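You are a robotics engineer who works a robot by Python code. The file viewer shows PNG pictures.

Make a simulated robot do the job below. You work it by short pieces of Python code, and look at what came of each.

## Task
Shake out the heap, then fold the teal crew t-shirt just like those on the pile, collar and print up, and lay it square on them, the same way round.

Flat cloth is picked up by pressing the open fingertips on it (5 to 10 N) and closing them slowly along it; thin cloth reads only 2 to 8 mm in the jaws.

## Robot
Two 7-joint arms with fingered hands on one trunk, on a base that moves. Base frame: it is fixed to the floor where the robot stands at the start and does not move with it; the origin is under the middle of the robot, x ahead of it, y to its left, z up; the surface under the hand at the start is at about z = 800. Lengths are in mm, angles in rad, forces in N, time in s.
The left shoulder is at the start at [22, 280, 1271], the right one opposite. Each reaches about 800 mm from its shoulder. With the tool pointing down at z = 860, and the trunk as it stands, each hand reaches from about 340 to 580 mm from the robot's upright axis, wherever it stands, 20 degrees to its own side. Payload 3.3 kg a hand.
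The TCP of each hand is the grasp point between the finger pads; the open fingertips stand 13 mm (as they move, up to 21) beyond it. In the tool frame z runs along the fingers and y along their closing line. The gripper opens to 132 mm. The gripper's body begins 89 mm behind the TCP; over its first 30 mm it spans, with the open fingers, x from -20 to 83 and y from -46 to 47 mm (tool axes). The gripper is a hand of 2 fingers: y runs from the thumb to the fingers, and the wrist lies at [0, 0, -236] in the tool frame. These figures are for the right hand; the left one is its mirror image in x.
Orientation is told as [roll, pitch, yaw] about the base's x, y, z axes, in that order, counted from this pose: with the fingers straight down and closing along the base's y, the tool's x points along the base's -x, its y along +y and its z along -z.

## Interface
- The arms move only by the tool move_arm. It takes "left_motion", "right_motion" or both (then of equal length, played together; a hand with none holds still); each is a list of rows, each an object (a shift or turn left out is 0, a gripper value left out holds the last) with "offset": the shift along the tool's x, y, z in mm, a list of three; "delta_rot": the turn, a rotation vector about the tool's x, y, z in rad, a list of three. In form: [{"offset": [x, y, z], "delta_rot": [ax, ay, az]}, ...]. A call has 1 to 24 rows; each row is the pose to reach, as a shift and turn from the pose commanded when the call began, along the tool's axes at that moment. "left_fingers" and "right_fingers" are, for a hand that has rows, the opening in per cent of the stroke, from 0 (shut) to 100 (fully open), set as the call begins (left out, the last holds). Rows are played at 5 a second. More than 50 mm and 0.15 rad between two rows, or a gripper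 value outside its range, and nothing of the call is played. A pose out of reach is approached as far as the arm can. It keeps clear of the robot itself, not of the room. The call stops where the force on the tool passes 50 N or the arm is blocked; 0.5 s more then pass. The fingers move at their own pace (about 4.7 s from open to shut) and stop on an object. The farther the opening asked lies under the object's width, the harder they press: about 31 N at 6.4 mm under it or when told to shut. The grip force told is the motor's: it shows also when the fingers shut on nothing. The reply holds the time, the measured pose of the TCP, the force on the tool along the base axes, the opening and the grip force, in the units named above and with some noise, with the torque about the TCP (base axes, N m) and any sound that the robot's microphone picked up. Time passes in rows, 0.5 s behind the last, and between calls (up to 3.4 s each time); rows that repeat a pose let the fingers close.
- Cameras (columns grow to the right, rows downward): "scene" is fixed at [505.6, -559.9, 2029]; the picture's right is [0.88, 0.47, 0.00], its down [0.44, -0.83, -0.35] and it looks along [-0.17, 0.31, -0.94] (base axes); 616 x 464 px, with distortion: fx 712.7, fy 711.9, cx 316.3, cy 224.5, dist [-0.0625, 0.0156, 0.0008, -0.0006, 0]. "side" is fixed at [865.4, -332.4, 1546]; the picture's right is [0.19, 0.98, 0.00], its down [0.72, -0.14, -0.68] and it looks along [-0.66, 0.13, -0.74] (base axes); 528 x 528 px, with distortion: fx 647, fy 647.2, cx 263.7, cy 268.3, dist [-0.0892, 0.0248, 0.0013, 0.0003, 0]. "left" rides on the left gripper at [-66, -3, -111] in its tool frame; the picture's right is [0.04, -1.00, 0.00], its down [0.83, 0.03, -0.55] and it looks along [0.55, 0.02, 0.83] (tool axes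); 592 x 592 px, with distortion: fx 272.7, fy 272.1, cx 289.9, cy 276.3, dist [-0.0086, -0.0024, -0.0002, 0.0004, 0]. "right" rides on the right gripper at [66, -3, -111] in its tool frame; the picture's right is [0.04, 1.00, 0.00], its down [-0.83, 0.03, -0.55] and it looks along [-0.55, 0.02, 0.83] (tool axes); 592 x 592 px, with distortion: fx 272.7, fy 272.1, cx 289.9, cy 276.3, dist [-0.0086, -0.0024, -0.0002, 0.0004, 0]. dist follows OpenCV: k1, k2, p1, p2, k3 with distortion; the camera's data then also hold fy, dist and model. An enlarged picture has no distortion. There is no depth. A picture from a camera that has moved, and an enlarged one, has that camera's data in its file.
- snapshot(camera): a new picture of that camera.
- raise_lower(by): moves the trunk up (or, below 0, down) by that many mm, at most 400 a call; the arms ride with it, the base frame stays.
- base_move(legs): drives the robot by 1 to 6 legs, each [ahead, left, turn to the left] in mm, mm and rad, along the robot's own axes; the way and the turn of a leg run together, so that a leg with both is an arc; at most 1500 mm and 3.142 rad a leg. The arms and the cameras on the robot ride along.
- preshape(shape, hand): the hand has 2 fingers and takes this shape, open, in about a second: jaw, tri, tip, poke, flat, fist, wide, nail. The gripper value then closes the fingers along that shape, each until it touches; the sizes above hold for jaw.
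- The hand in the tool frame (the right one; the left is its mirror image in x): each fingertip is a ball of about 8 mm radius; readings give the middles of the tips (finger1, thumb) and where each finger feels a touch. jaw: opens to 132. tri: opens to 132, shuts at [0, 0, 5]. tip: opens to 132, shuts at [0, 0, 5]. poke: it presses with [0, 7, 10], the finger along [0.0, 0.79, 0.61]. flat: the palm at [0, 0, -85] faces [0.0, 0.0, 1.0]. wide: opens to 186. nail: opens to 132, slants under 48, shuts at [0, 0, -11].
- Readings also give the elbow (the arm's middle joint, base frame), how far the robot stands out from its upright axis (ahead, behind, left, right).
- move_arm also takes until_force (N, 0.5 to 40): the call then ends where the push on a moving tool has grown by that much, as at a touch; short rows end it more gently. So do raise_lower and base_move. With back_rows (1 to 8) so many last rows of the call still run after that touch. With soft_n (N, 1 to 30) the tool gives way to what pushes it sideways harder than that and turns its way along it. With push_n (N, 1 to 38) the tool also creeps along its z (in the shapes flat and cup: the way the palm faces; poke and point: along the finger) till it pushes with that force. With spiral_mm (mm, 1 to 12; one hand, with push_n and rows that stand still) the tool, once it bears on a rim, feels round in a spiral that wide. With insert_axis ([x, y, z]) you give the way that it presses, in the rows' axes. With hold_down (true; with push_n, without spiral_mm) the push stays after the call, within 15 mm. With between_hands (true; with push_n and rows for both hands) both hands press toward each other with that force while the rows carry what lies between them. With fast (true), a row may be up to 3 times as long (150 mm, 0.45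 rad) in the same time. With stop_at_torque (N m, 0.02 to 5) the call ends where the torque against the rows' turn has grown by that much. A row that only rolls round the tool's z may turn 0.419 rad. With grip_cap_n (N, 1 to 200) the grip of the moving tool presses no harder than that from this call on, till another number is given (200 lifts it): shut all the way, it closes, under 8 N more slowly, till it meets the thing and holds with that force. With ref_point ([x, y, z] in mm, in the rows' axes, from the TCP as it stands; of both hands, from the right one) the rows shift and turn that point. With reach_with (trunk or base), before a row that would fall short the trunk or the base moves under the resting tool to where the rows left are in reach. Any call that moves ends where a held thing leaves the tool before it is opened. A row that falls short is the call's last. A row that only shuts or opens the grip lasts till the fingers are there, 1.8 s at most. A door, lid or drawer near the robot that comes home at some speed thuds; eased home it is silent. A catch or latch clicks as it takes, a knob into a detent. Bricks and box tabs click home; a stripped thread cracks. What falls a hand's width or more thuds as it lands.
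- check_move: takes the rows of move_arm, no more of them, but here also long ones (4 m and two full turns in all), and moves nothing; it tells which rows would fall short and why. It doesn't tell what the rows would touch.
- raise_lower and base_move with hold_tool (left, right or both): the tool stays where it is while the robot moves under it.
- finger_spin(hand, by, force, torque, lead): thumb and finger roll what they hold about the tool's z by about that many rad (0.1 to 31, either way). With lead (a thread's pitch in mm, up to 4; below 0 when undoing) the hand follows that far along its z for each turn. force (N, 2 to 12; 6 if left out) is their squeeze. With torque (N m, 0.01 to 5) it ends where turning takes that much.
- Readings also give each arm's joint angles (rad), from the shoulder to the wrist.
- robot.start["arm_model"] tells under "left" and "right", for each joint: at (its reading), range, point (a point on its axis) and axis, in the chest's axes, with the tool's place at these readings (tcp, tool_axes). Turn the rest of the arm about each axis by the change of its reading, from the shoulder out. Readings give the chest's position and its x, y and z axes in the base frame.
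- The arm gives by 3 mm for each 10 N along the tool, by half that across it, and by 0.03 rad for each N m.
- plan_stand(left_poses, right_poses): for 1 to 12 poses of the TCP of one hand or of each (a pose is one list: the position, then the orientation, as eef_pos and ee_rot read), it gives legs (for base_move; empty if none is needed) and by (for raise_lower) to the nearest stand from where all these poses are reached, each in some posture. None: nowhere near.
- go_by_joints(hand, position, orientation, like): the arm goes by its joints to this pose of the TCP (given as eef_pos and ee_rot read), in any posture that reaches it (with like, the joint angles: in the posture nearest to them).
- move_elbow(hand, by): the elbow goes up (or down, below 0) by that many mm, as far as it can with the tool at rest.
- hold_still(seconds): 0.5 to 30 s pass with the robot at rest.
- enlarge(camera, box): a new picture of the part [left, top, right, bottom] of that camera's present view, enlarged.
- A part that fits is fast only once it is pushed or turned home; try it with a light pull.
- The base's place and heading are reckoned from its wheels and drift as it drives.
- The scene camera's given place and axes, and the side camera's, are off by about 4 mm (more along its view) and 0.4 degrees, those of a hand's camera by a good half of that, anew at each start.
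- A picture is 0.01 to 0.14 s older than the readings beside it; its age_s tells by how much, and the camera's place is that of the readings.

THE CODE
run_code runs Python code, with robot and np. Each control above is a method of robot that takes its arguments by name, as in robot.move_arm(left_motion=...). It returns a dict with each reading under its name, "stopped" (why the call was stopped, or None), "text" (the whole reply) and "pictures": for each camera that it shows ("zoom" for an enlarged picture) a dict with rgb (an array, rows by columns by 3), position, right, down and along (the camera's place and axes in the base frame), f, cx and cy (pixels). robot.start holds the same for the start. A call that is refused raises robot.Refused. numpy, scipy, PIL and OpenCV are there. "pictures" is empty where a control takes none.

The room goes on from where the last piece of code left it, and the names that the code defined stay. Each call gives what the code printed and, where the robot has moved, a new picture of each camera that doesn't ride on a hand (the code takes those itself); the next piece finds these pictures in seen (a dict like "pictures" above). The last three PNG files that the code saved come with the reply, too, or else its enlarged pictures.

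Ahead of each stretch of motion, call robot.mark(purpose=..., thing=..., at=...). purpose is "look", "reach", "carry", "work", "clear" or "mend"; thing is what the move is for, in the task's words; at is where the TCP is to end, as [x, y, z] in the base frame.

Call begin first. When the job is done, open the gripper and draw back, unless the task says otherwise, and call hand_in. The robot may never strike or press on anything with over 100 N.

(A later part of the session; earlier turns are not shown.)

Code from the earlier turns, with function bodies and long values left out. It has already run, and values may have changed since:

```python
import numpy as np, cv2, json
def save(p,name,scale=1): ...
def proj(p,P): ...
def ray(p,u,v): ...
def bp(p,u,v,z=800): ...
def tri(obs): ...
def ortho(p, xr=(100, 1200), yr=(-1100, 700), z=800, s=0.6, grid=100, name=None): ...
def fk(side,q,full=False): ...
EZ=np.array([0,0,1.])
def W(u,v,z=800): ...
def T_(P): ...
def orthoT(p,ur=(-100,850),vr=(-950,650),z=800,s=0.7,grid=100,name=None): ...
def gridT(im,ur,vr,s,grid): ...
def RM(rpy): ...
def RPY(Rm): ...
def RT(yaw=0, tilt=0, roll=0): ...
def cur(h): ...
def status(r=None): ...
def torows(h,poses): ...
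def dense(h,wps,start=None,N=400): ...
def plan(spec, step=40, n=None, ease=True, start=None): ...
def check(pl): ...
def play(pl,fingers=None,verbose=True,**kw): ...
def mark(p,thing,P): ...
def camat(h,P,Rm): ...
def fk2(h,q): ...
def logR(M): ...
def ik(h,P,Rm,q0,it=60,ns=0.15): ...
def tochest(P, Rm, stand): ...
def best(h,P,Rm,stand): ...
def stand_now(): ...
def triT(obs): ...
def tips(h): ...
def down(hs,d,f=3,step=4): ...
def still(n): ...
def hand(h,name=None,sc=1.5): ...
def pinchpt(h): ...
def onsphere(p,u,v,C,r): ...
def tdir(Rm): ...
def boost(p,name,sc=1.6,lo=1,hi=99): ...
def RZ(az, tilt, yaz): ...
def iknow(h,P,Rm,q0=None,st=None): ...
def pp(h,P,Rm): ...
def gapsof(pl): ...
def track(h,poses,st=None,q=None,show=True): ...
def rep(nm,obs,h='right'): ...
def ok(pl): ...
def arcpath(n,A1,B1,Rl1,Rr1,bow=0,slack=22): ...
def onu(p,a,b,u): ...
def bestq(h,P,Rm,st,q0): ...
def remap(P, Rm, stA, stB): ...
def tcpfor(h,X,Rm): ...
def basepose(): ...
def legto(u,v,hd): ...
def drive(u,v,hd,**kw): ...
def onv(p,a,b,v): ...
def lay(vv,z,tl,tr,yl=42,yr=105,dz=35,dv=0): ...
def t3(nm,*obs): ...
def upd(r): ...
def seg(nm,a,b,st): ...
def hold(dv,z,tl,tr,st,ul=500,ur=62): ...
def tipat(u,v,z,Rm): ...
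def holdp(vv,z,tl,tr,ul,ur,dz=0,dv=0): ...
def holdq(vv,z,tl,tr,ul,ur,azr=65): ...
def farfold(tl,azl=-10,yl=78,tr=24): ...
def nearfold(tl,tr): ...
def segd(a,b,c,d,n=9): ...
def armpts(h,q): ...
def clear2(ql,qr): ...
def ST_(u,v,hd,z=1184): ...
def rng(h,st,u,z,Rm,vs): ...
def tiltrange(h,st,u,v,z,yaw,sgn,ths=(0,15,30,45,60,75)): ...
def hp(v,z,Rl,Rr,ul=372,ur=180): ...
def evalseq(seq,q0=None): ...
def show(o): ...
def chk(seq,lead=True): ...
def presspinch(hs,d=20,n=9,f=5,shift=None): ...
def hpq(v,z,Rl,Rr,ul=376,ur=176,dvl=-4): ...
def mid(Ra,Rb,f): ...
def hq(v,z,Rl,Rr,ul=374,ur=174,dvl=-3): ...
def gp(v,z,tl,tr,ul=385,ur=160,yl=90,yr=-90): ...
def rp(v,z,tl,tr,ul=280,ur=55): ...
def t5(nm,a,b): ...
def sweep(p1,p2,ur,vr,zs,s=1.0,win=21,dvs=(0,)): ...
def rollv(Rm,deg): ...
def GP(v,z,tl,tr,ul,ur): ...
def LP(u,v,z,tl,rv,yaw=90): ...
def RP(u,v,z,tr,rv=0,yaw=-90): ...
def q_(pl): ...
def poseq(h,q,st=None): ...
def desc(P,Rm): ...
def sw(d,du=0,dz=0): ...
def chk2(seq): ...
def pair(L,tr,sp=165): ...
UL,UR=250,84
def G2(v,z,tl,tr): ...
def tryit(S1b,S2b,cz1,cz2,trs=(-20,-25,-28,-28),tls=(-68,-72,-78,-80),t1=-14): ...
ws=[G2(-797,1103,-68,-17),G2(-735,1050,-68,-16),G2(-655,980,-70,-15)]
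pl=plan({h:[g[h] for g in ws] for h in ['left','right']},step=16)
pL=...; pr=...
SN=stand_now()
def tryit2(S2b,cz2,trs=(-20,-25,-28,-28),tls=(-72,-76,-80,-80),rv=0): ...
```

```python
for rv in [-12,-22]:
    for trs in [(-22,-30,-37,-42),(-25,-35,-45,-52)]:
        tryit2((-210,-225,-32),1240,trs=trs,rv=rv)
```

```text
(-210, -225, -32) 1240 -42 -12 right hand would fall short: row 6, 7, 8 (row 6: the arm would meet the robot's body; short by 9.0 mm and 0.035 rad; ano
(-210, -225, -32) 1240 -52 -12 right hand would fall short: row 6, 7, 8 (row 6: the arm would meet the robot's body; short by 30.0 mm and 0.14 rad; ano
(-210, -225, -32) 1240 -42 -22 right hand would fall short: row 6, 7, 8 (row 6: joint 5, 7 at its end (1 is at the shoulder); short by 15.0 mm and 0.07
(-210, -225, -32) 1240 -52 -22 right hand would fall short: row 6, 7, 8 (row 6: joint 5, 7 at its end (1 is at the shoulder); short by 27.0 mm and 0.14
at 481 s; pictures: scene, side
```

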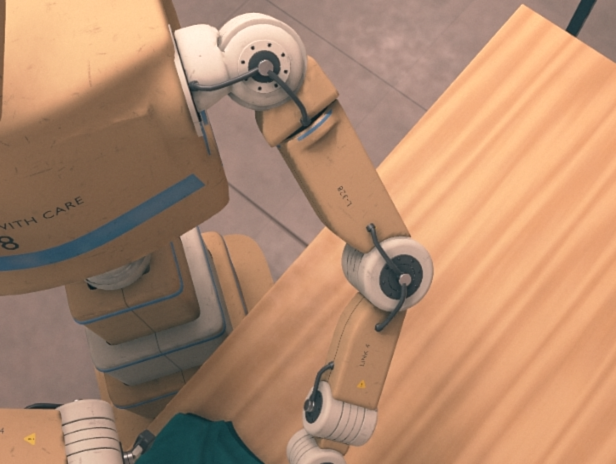

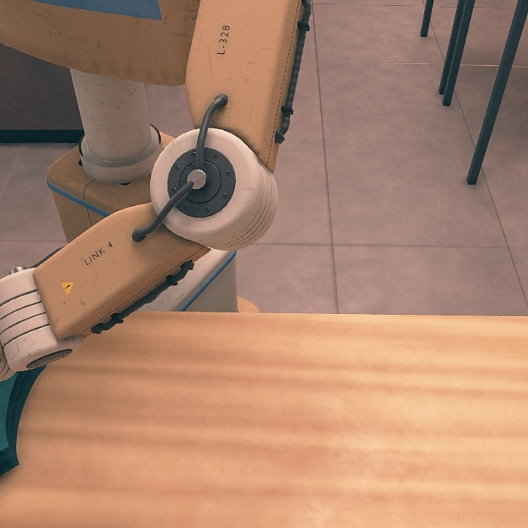

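```python
mark('carry','folded teal t-shirt',cur('left')[0])
r=upd(robot.raise_lower(by=-135,hold_tool='both')); status()
drive(-210,-228,-32,hold_tool='both'); status()
pL=hand('left','l.png'); pr=hand('right','r.png')
orthoT(pr,ur=(-50,450),vr=(-950,-450),z=840,s=1.6,grid=50,name='o.png')
```

```text
left uvz [ 251.1 -649.4  981. ] rpyT [ 1.  70.  90.8] F [-1.0, 1.3, -0.3] gap 13.1 gf 31.5 q [1.04, 0.588, -1.332, 1.571, -0.267, -0.07, -0.449]
right uvz [  71.6 -654.4  983.1] rpyT [ -0.2 -15.1 -89.9] F [1.0, -0.3, 0.0] gap 13.8 gf 30.8 q [1.932, -0.201, -1.892, 1.435, -1.466, 0.253, 2.571]
t 483.6 stopped None base [23.9, -396.7, -0.775] chest [32.4, -400.5, 1241.2]
base [-205.4 -223.4  -32.5] None
left uvz [ 252.  -650.3  979.9] rpyT [ 1.  70.  91.1] F [-1.2, 1.2, -0.3] gap 13.1 gf 31.1 q [1.19, -0.045, -1.367, 0.731, -0.278, 0.119, -0.499]
right uvz [  72.  -653.4  983. ] rpyT [ -0.2 -14.9 -90. ] F [0.8, -0.3, -0.4] gap 13.8 gf 31.0 q [1.955, 0.169, -2.042, 1.459, -1.381, 0.201, 2.234]
t 487.5 stopped None base [70.6, -242.7, -0.771] chest [76.9, -249.1, 1239.0]
at 488 s; pictures: scene, side, l.png, r.png, o.png
```

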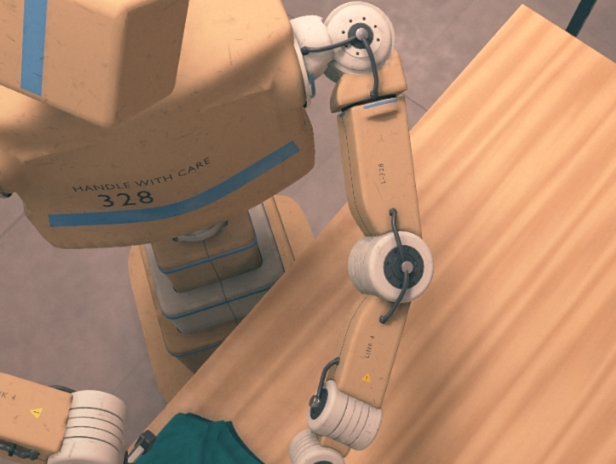

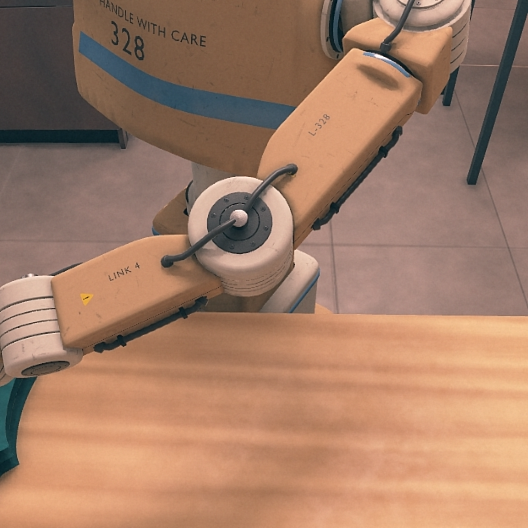

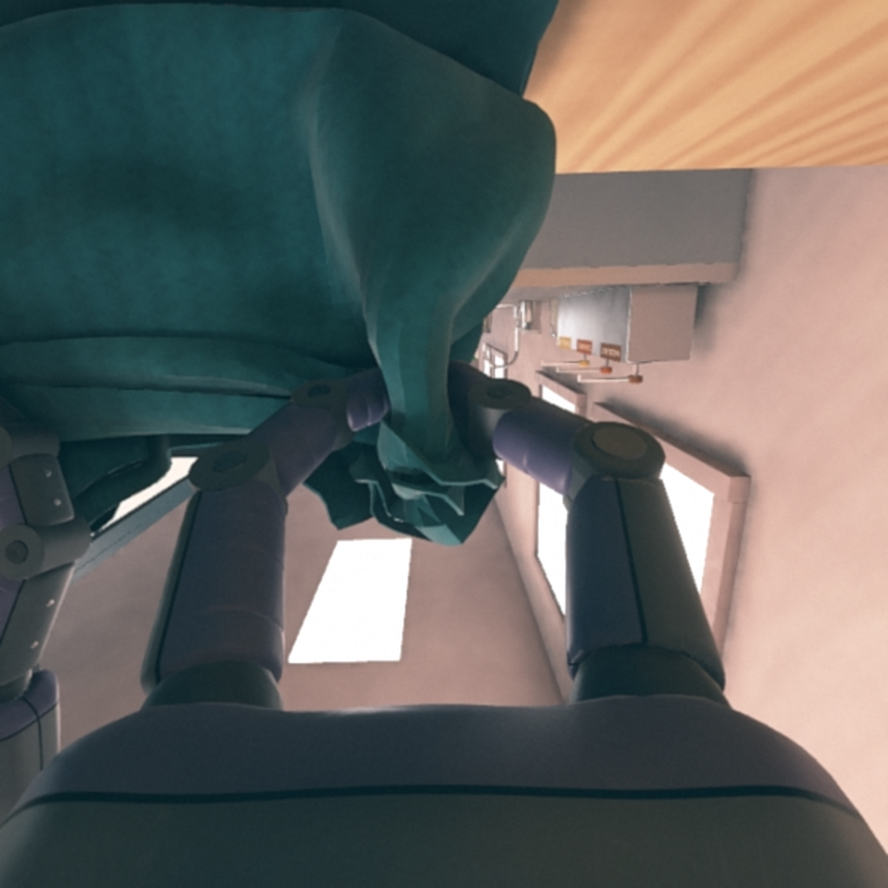

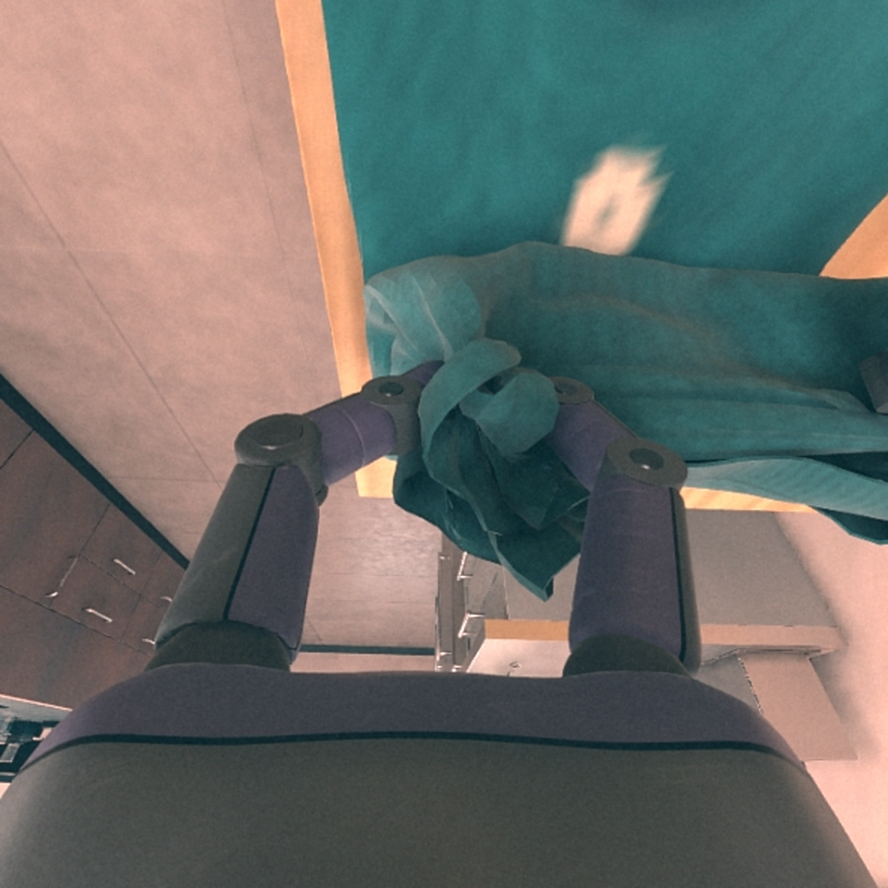

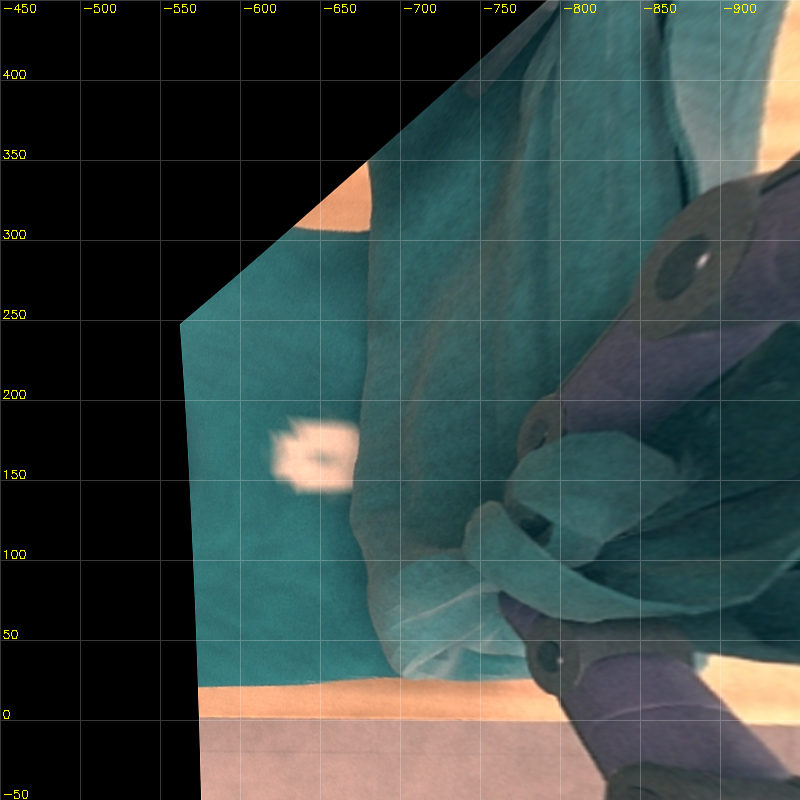

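```python
def G3(v,z,tl,tr,rv): return {'left':LP(UL+1,v,z,tl,0),'right':RP(UR+1,v,z,tr,rv)}
ws=[G3(-622,955,-73,-21,-3),G3(-590,928,-77,-27,-6),G3(-552,893,-78,-32,-8)]
pl=plan({h:[g[h] for g in ws] for h in ['left','right']},step=14)
if ok(pl):
    mark('carry','folded teal t-shirt',pl['left'][-1][0])
    play(pl)
    pL=hand('left','l.png'); pr=hand('right','r.png')
    z=robot.enlarge(camera='scene',box=[100,330,300,464])['pictures']['zoom']; save(z,'z.png',1)
```

```text
11 rows; every row is in reach
left fingertips at the last pose, as now bent (base frame): [[441.0, -652.0, 894.0], [463.0, -656.0, 894.0]]
right fingertips at the last pose, as now bent (base frame): [[300.0, -625.0, 894.0], [280.0, -619.0, 892.0]]
left uvz [ 253.7 -547.1  894.5] rpyT [-1.1 78.  88.8] F [-1.5, 0.4, 0.3] gap 13.1 gf 31.1 q [0.871, 0.255, -1.37, 1.012, -0.003, 0.248, -0.67]
right uvz [  72.7 -549.3  893.9] rpyT [  9.4 -31.8 -95. ] F [1.1, -0.8, 0.6] gap 13.8 gf 31.0 q [1.742, -0.297, -2.162, 1.545, -1.438, -0.126, 2.887]
t 491.8 stopped None base [70.5, -242.9, -0.773] chest [77.3, -247.4, 1239.6]
at 494 s; pictures: scene, side, l.png, r.png, z.png
```

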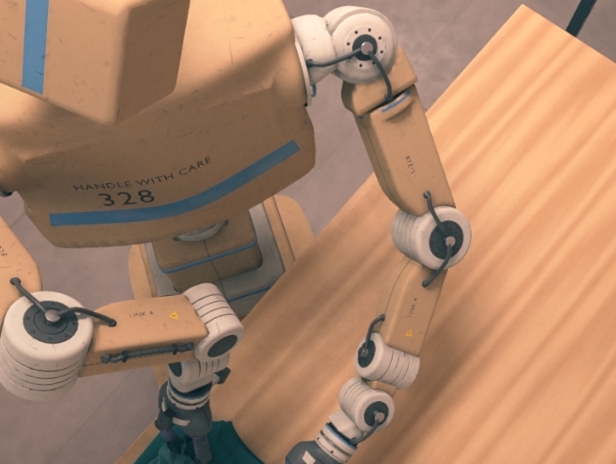

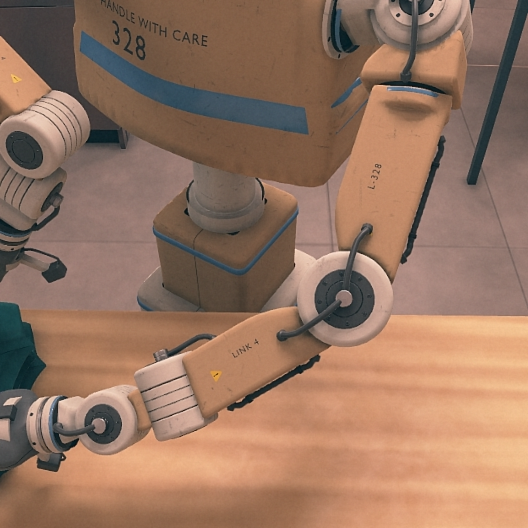

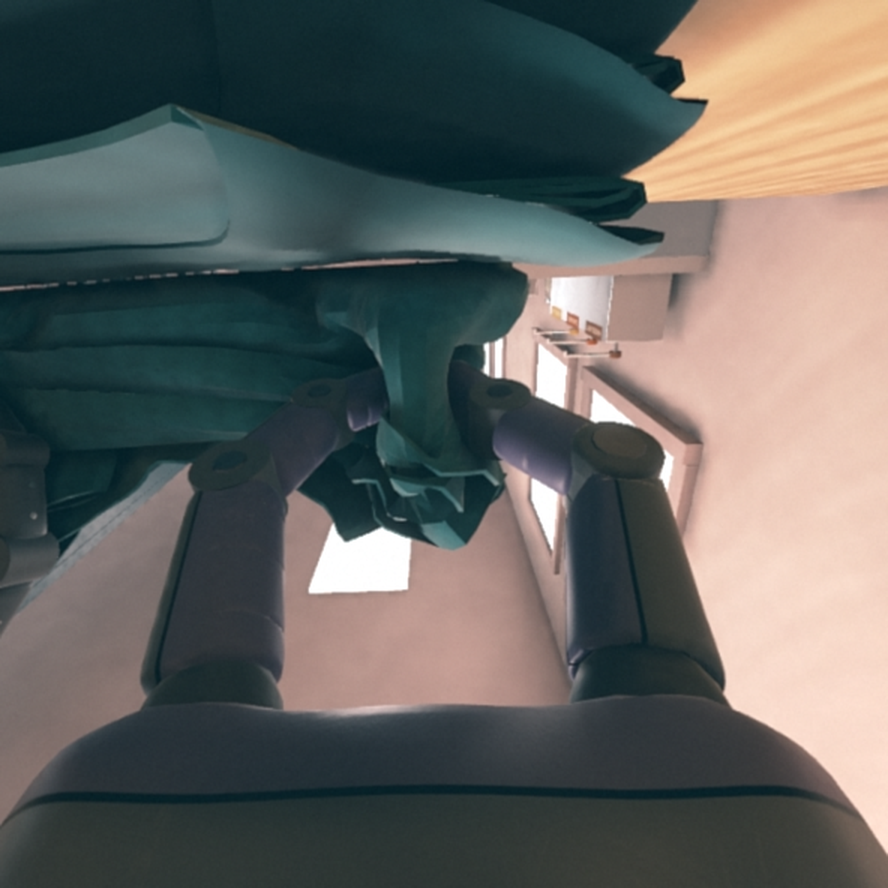

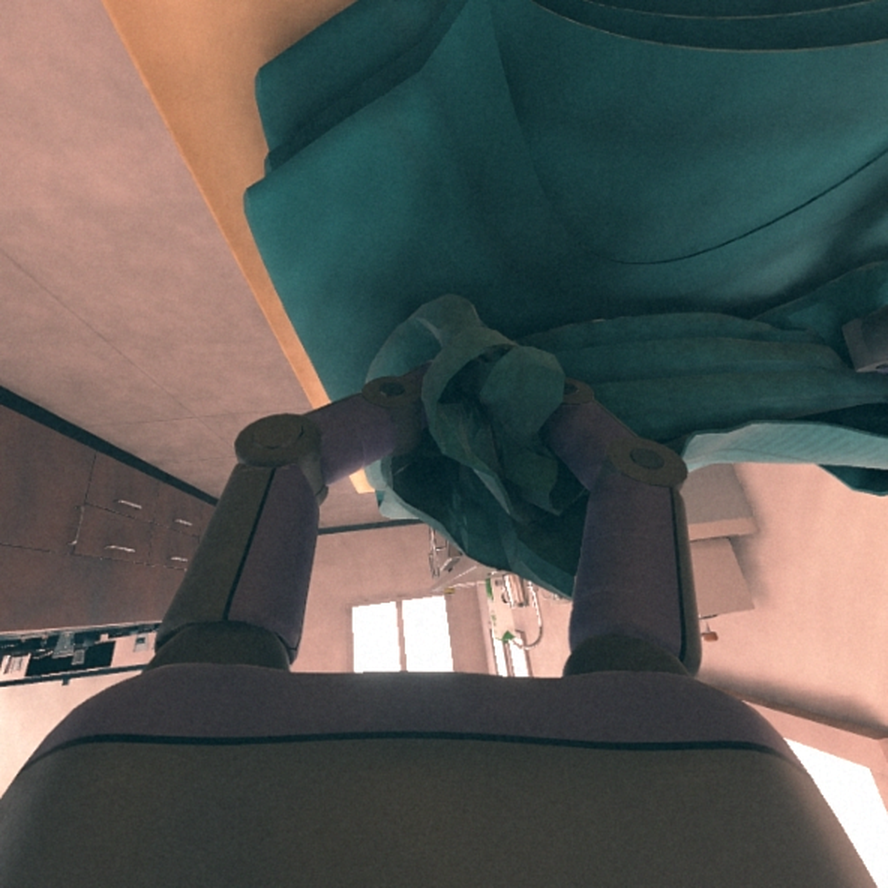

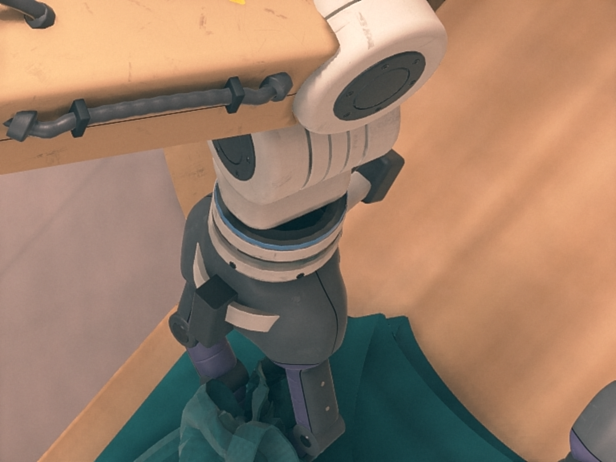

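```python
g=G3(-552,886,-76,-32,-8)
pl=plan({h:[g[h]] for h in g},n=5)
if ok(pl):
    mark('carry','folded teal t-shirt',pl['left'][-1][0])
    play(pl,grip_cap_n=2)
    pL=hand('left','l.png'); pr=hand('right','r.png')
    z=robot.enlarge(camera='scene',box=[100,330,300,464])['pictures']['zoom']; save(z,'z.png',1)
```

```text
5 rows; every row is in reach
left fingertips at the last pose, as now bent (base frame): [[441.0, -654.0, 886.0], [462.0, -658.0, 886.0]]
right fingertips at the last pose, as now bent (base frame): [[300.0, -625.0, 886.0], [278.0, -619.0, 885.0]]
left uvz [ 253.7 -548.3  887.4] rpyT [ 0.7 76.3 90.8] F [-0.6, 1.8, 1.5] gap 11.5 gf 2.6 q [0.876, 0.243, -1.375, 0.997, -0.023, 0.23, -0.661]
right uvz [  71.4 -549.1  886.4] rpyT [  9.4 -31.7 -94.9] F [1.0, 0.3, 1.5] gap 11.8 gf 2.4 q [1.724, -0.298, -2.176, 1.538, -1.428, -0.14, 2.889]
t 495.2 stopped None base [70.5, -242.8, -0.773] chest [77.2, -246.9, 1239.5]
at 495 s; pictures: scene, side, l.png, r.png, z.png
```

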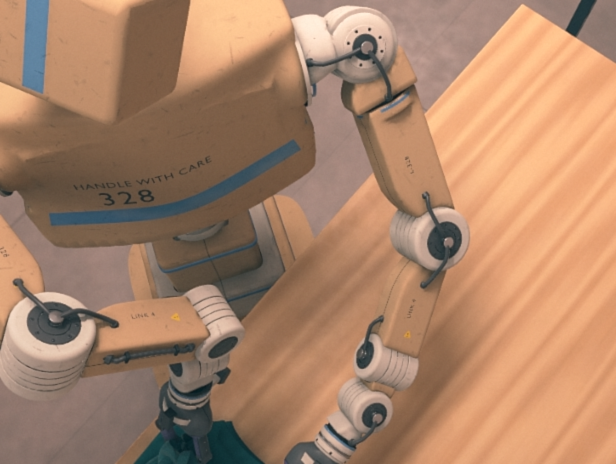

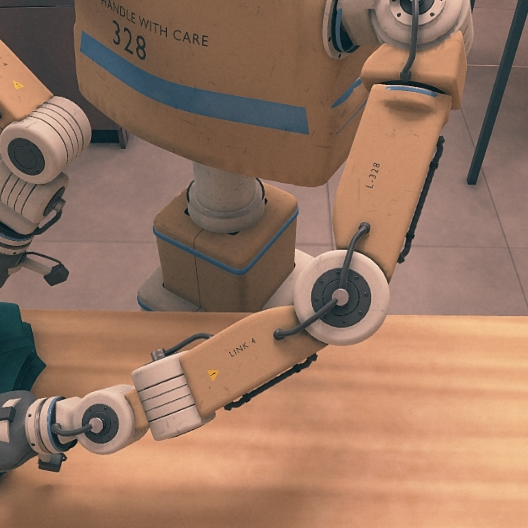

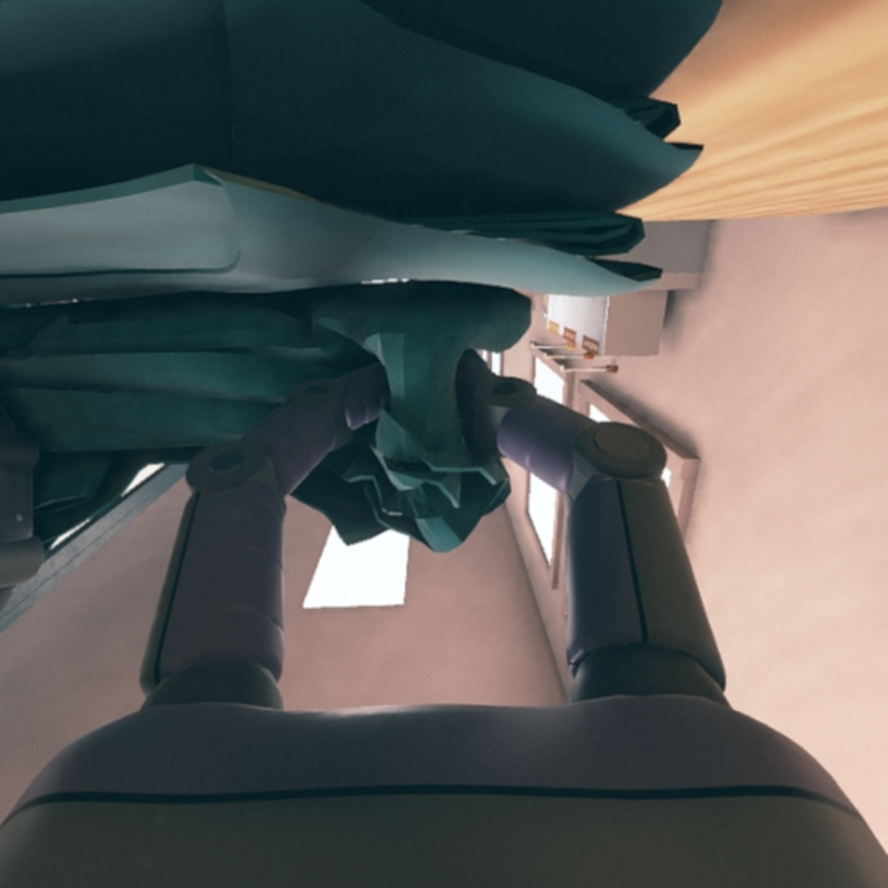

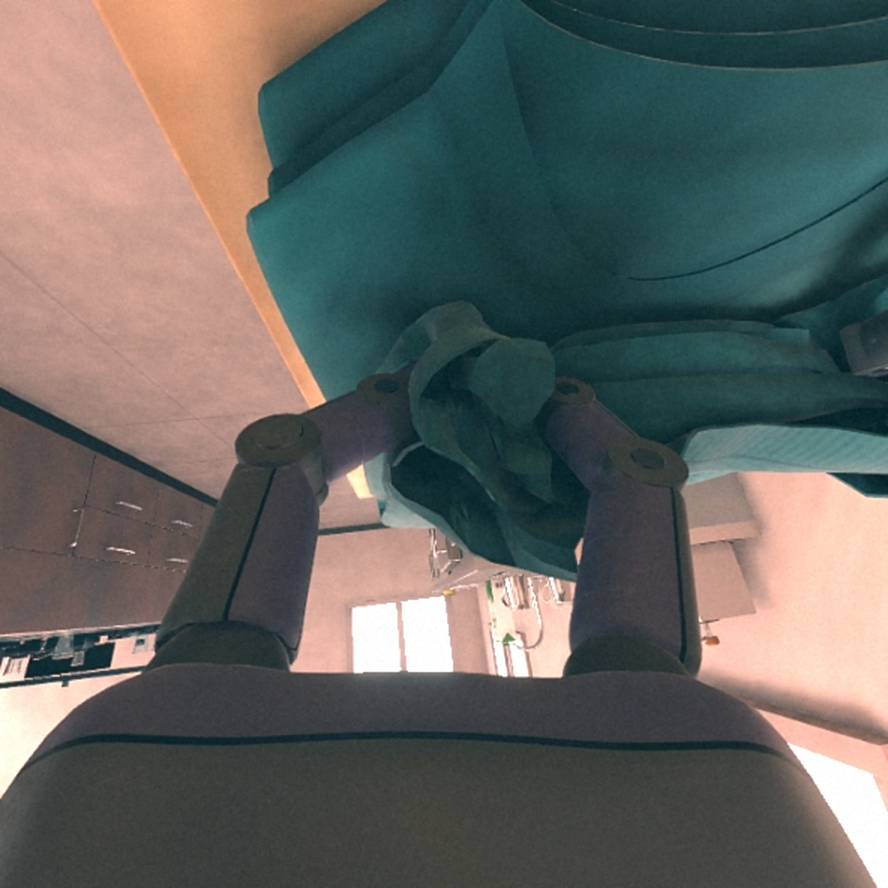

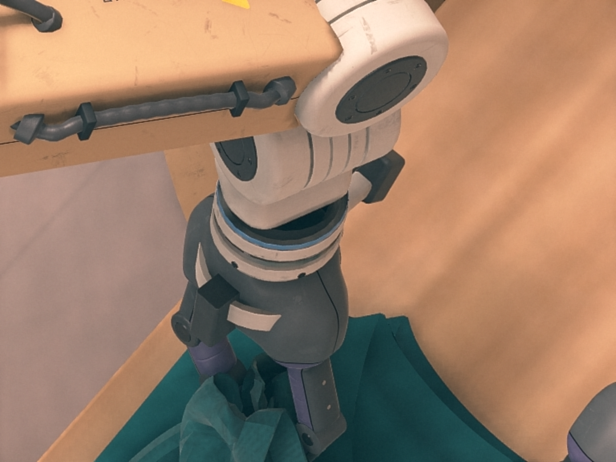

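```python
t5('far neck',(347,543),(866,496))
t5('near neck',(45,565),(578,580))
for nm,p,x,y in [('farneck L',pL,347,543),('far shoulder L',pL,445,552),('nearneck R',pr,578,580)]:
    d=ray(p,x/1.5,y/1.5); o=np.array(p['position']); d=d/np.linalg.norm(d)
    print(nm,[T_(o+d*s).round(0).tolist() for s in (110,130,150,170)])
print(T_(pinchpt('left')),T_(pinchpt('right')))
zl=robot.enlarge(camera='left',box=[0,160,380,420])['pictures']['zoom']; save(zl,'zl.png',1.5)
zr=robot.enlarge(camera='right',box=[220,170,592,430])['pictures']['zoom']; save(zr,'zr.png',1.5)
```

```text
far neck [ 214. -557.  938.] [9.7 9.7]
near neck [ 104. -548.  946.] [2.6 2.6]
farneck L [[231.0, -510.0, 913.0], [226.0, -526.0, 925.0], [222.0, -542.0, 937.0], [217.0, -557.0, 949.0]]
far shoulder L [[255.0, -511.0, 917.0], [255.0, -527.0, 930.0], [255.0, -542.0, 942.0], [255.0, -558.0, 955.0]]
nearneck R [[98.0, -537.0, 944.0], [105.0, -556.0, 944.0], [112.0, -575.0, 944.0], [119.0, -594.0, 944.0]]
[ 250.79764763 -553.34306054  886.80876586] [  83.66101195 -551.84041362  884.14093588]
at 495 s; pictures: zl.png, zr.png
```

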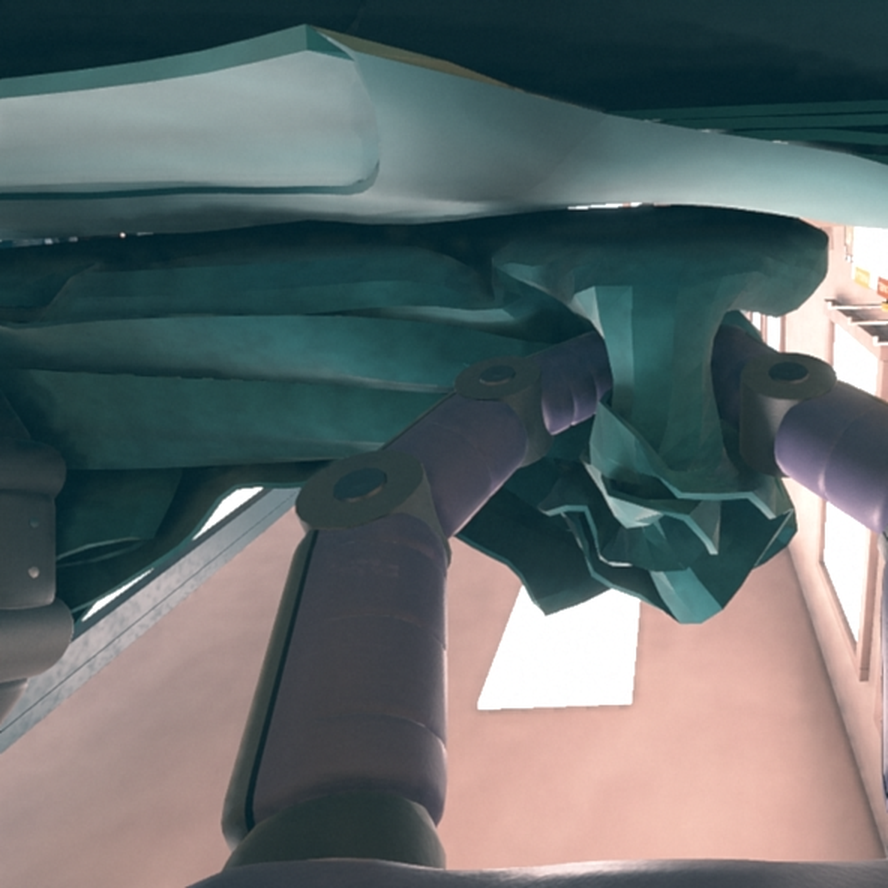

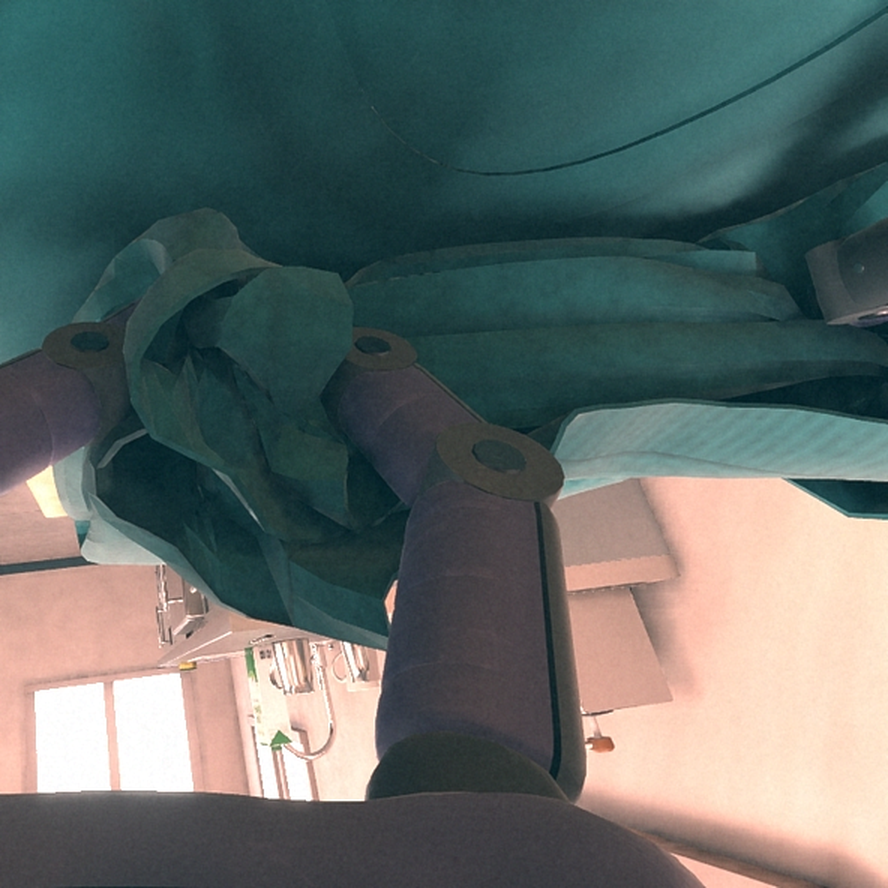

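```python
a=G3(-551,883,-76,-32,-8)
ws=[G3(-520,880,-74,-26,-6),G3(-480,882,-70,-16,-4)]
p0=plan({h:[a[h]] for h in a},n=7)
p1=plan({h:[g[h] for g in ws] for h in a},step=9,start=a)
pl={h:p0[h]+p1[h] for h in a}
if ok(pl):
    mark('clear','folded teal t-shirt',pl['left'][-1][0])
    play(pl,fingers={'left':48,'right':48},grip_cap_n=200)
    pL=hand('left','l.png'); pr=hand('right','r.png')
    z=robot.enlarge(camera='scene',box=[100,330,300,464])['pictures']['zoom']; save(z,'z.png',1)
```

```text
19 rows; every row is in reach
left fingertips at the last pose, as now bent (base frame): [[453.0, -583.0, 881.0], [480.0, -589.0, 881.0]]
right fingertips at the last pose, as now bent (base frame): [[317.0, -556.0, 882.0], [291.0, -550.0, 881.0]]
left uvz [ 253.6 -475.4  883.7] rpyT [-0.1 70.  90. ] F [-0.1, 1.0, 0.7] gap 62.7 gf 0.0 q [0.859, 0.518, -1.382, 1.374, -0.105, 0.063, -0.634]
right uvz [  72.7 -478.9  885.7] rpyT [  4.3 -16.  -91.4] F [0.4, -0.2, -0.4] gap 62.7 gf 0.0 q [1.726, -0.229, -2.012, 1.538, -1.339, -0.021, 2.775]
t 500.4 stopped None base [70.5, -242.9, -0.773] chest [77.5, -246.8, 1239.4]
at 500 s; pictures: scene, side, l.png, r.png, z.png
```

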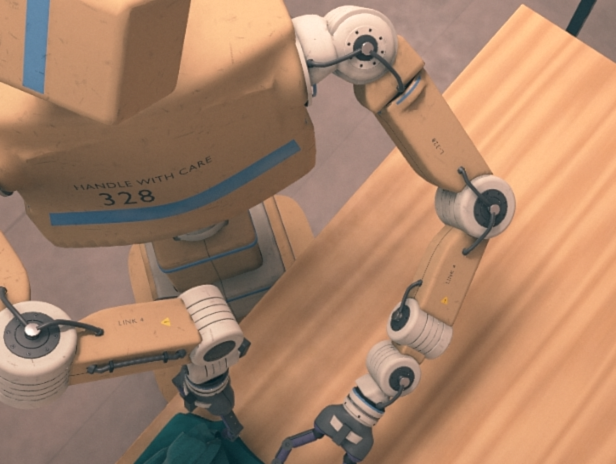

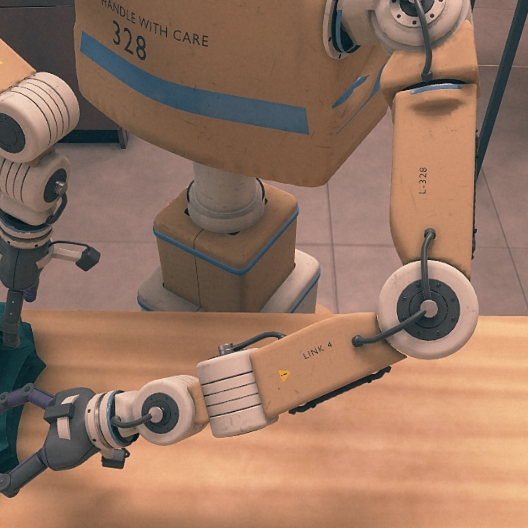

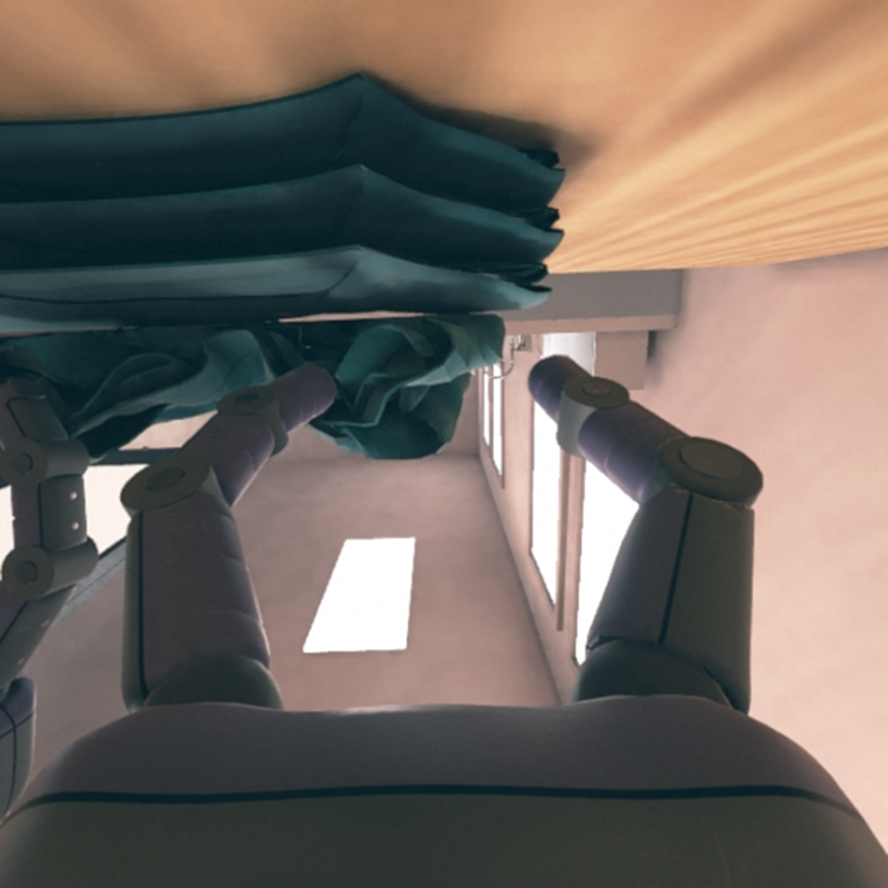

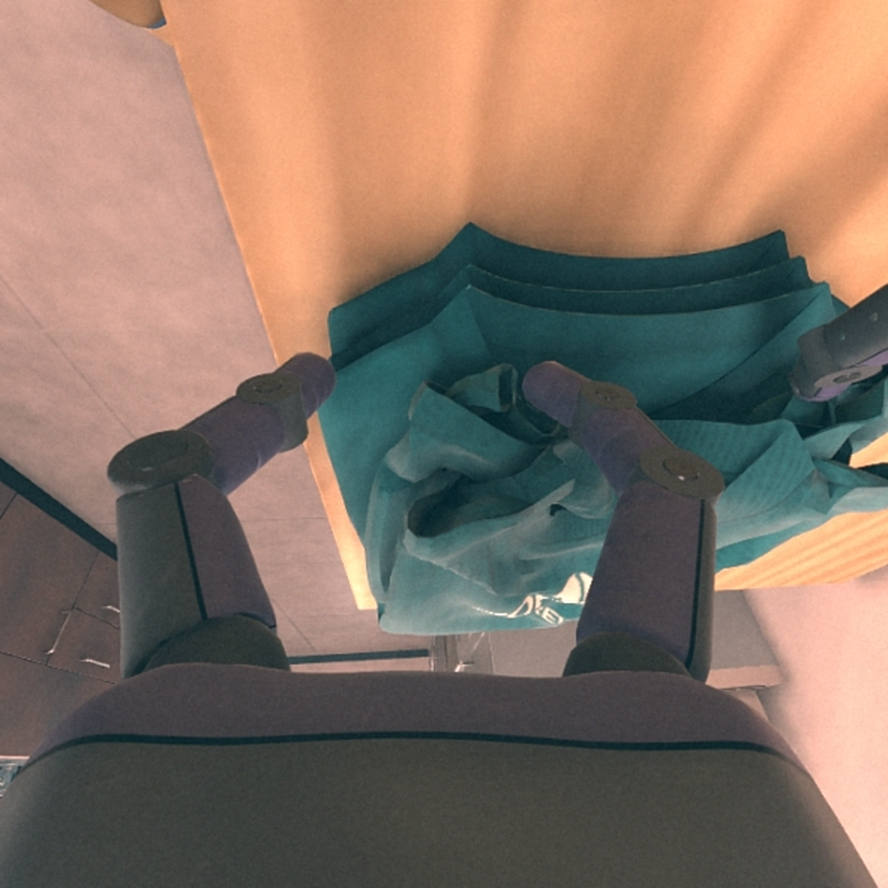

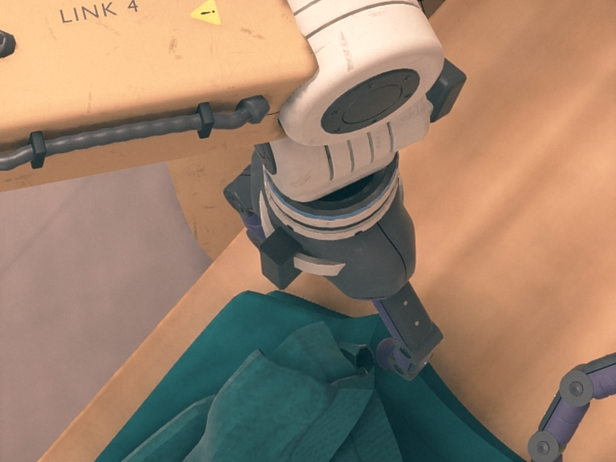

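```python
def LT(u,v,z,tl,rv=0,yaw=90): return (W(u,v,z),rollv(RT(yaw,tl),rv))
def RTp(u,v,z,tr,rv=0,yaw=-90): return (W(u,v,z),rollv(RT(yaw,-tr),rv))
for wl,wr in [([LT(270,-440,940,-55),LT(290,-440,1030,-25)],[RTp(75,-470,945,0),RTp(90,-540,1050,20)]),
              ([LT(270,-440,940,-55),LT(290,-450,1030,-35)],[RTp(75,-470,945,0),RTp(90,-520,1050,15)])]:
    pl=plan({'left':wl,'right':wr},step=28); s=q_(pl); print(s)
    if 'every row' in s: break
if ok(pl):
    mark('clear','folded teal t-shirt',pl['right'][-1][0])
    play(pl,fingers={'left':85,'right':85})
    pL=hand('left','l.png'); pr=hand('right','r.png')
    orthoT(pr,ur=(-50,400),vr=(-900,-400),z=860,s=1.8,grid=50,name='o.png')
```

```text
11: every row is in reach
11 rows; every row is in reach
left fingertips at the last pose, as now bent (base frame): [[474.0, -550.0, 1025.0], [552.0, -566.0, 1025.0]]
right fingertips at the last pose, as now bent (base frame): [[336.0, -619.0, 1045.0], [258.0, -603.0, 1045.0]]
left uvz [ 290.9 -440.8 1029.7] rpyT [-0.1 24.7 90. ] F [-0.2, 0.5, -0.1] gap 113.0 gf 0.1 q [1.742, 0.237, -1.545, 1.136, -1.255, 0.143, -0.058]
right uvz [  90.9 -539.8 1049.8] rpyT [ -0.2  19.9 -89.8] F [0.4, -0.4, 0.0] gap 112.6 gf 0.0 q [2.012, 0.234, -1.936, 1.311, -1.22, 0.764, 2.155]
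t 503.8 stopped None base [70.5, -242.9, -0.773] chest [77.2, -248.6, 1238.4]
at 504 s; pictures: scene, side, l.png, r.png, o.png
```

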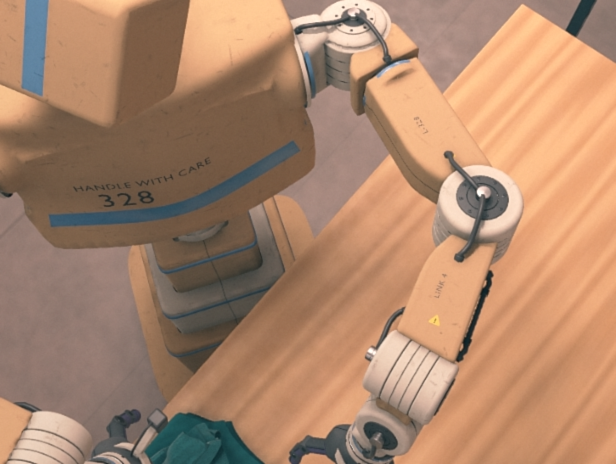

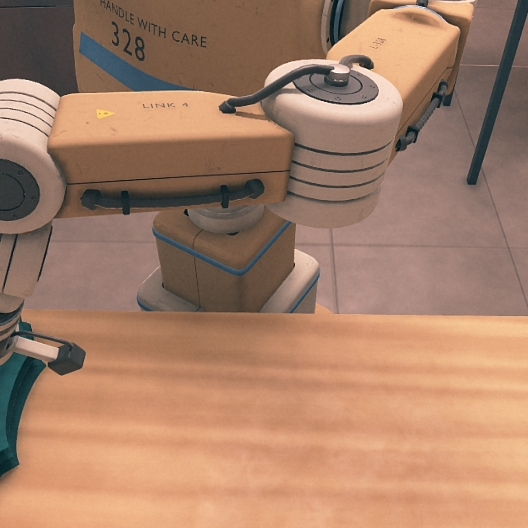

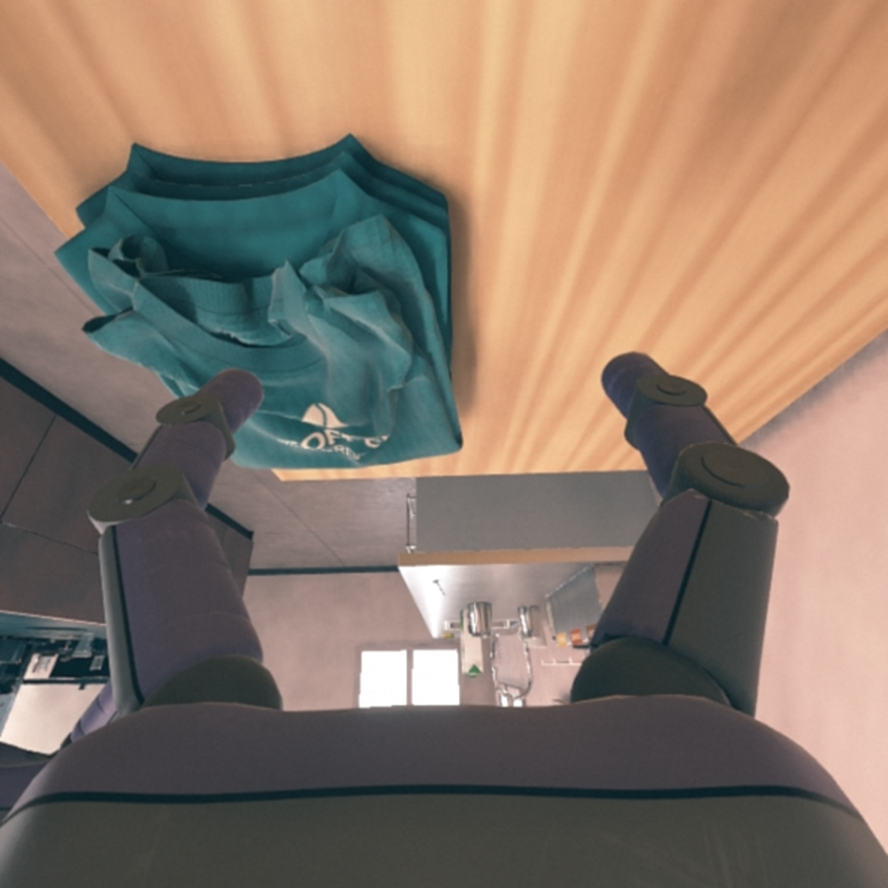

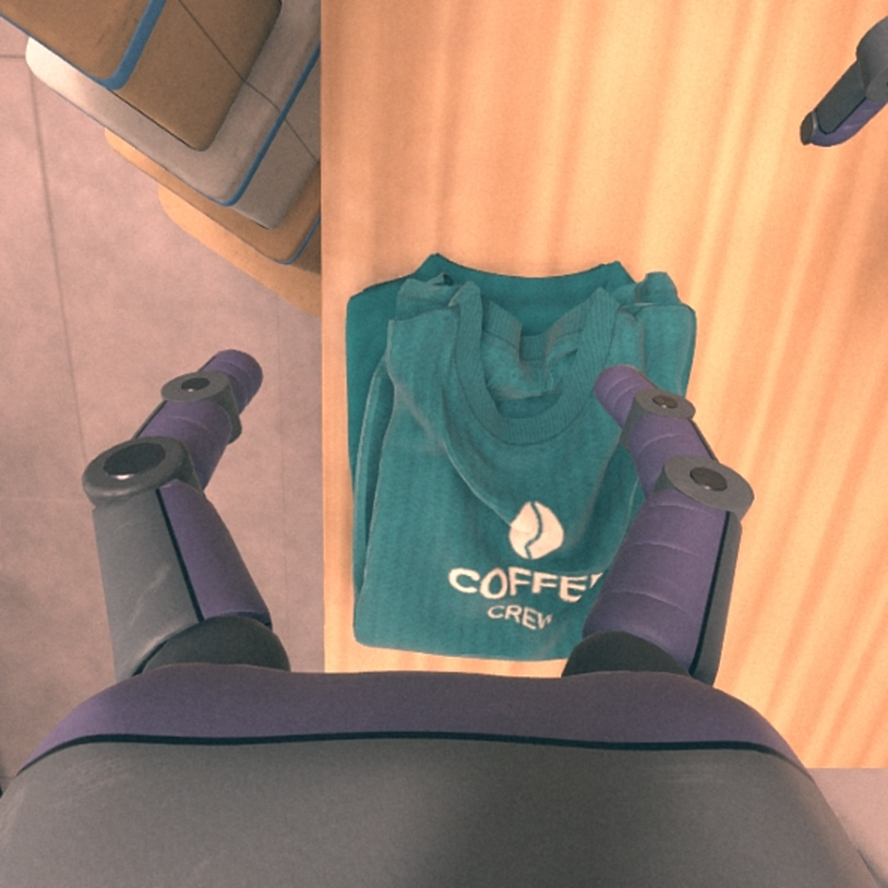

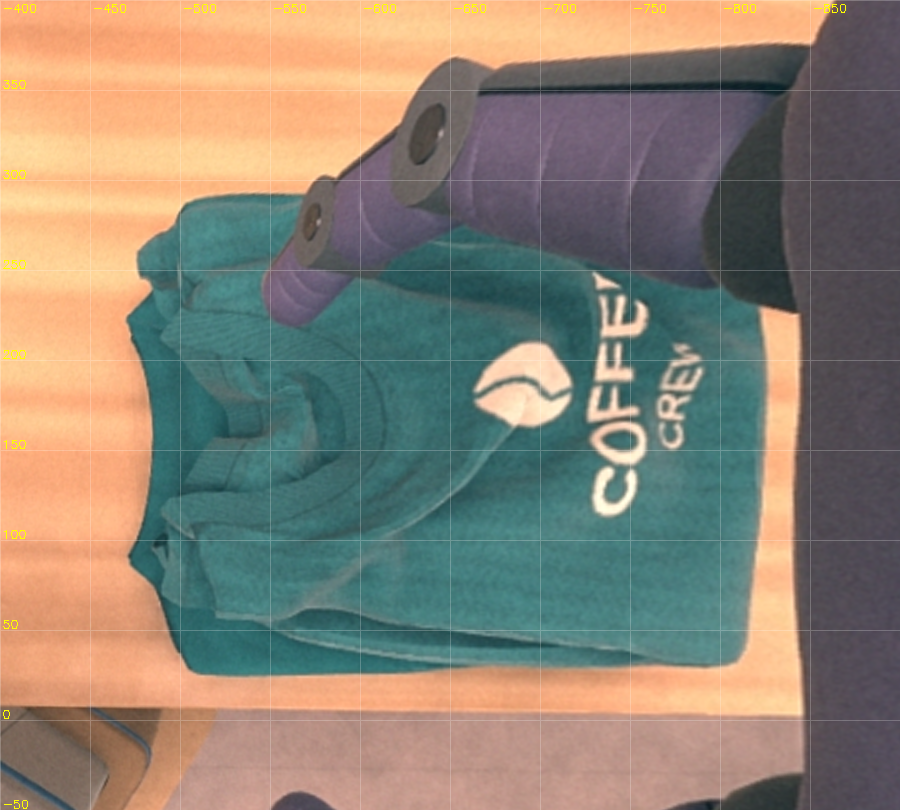

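```python
zl=robot.enlarge(camera='left',box=[20,70,330,330])['pictures']['zoom']; save(zl,'zl.png',1.5)
zr=robot.enlarge(camera='right',box=[210,150,480,450])['pictures']['zoom']; save(zr,'zr.png',1.5)
zs=robot.enlarge(camera='scene',box=[120,380,290,464])['pictures']['zoom']; save(zs,'zs.png',1.5)
```

```text
at 504 s; pictures: zl.png, zr.png, zs.png
```

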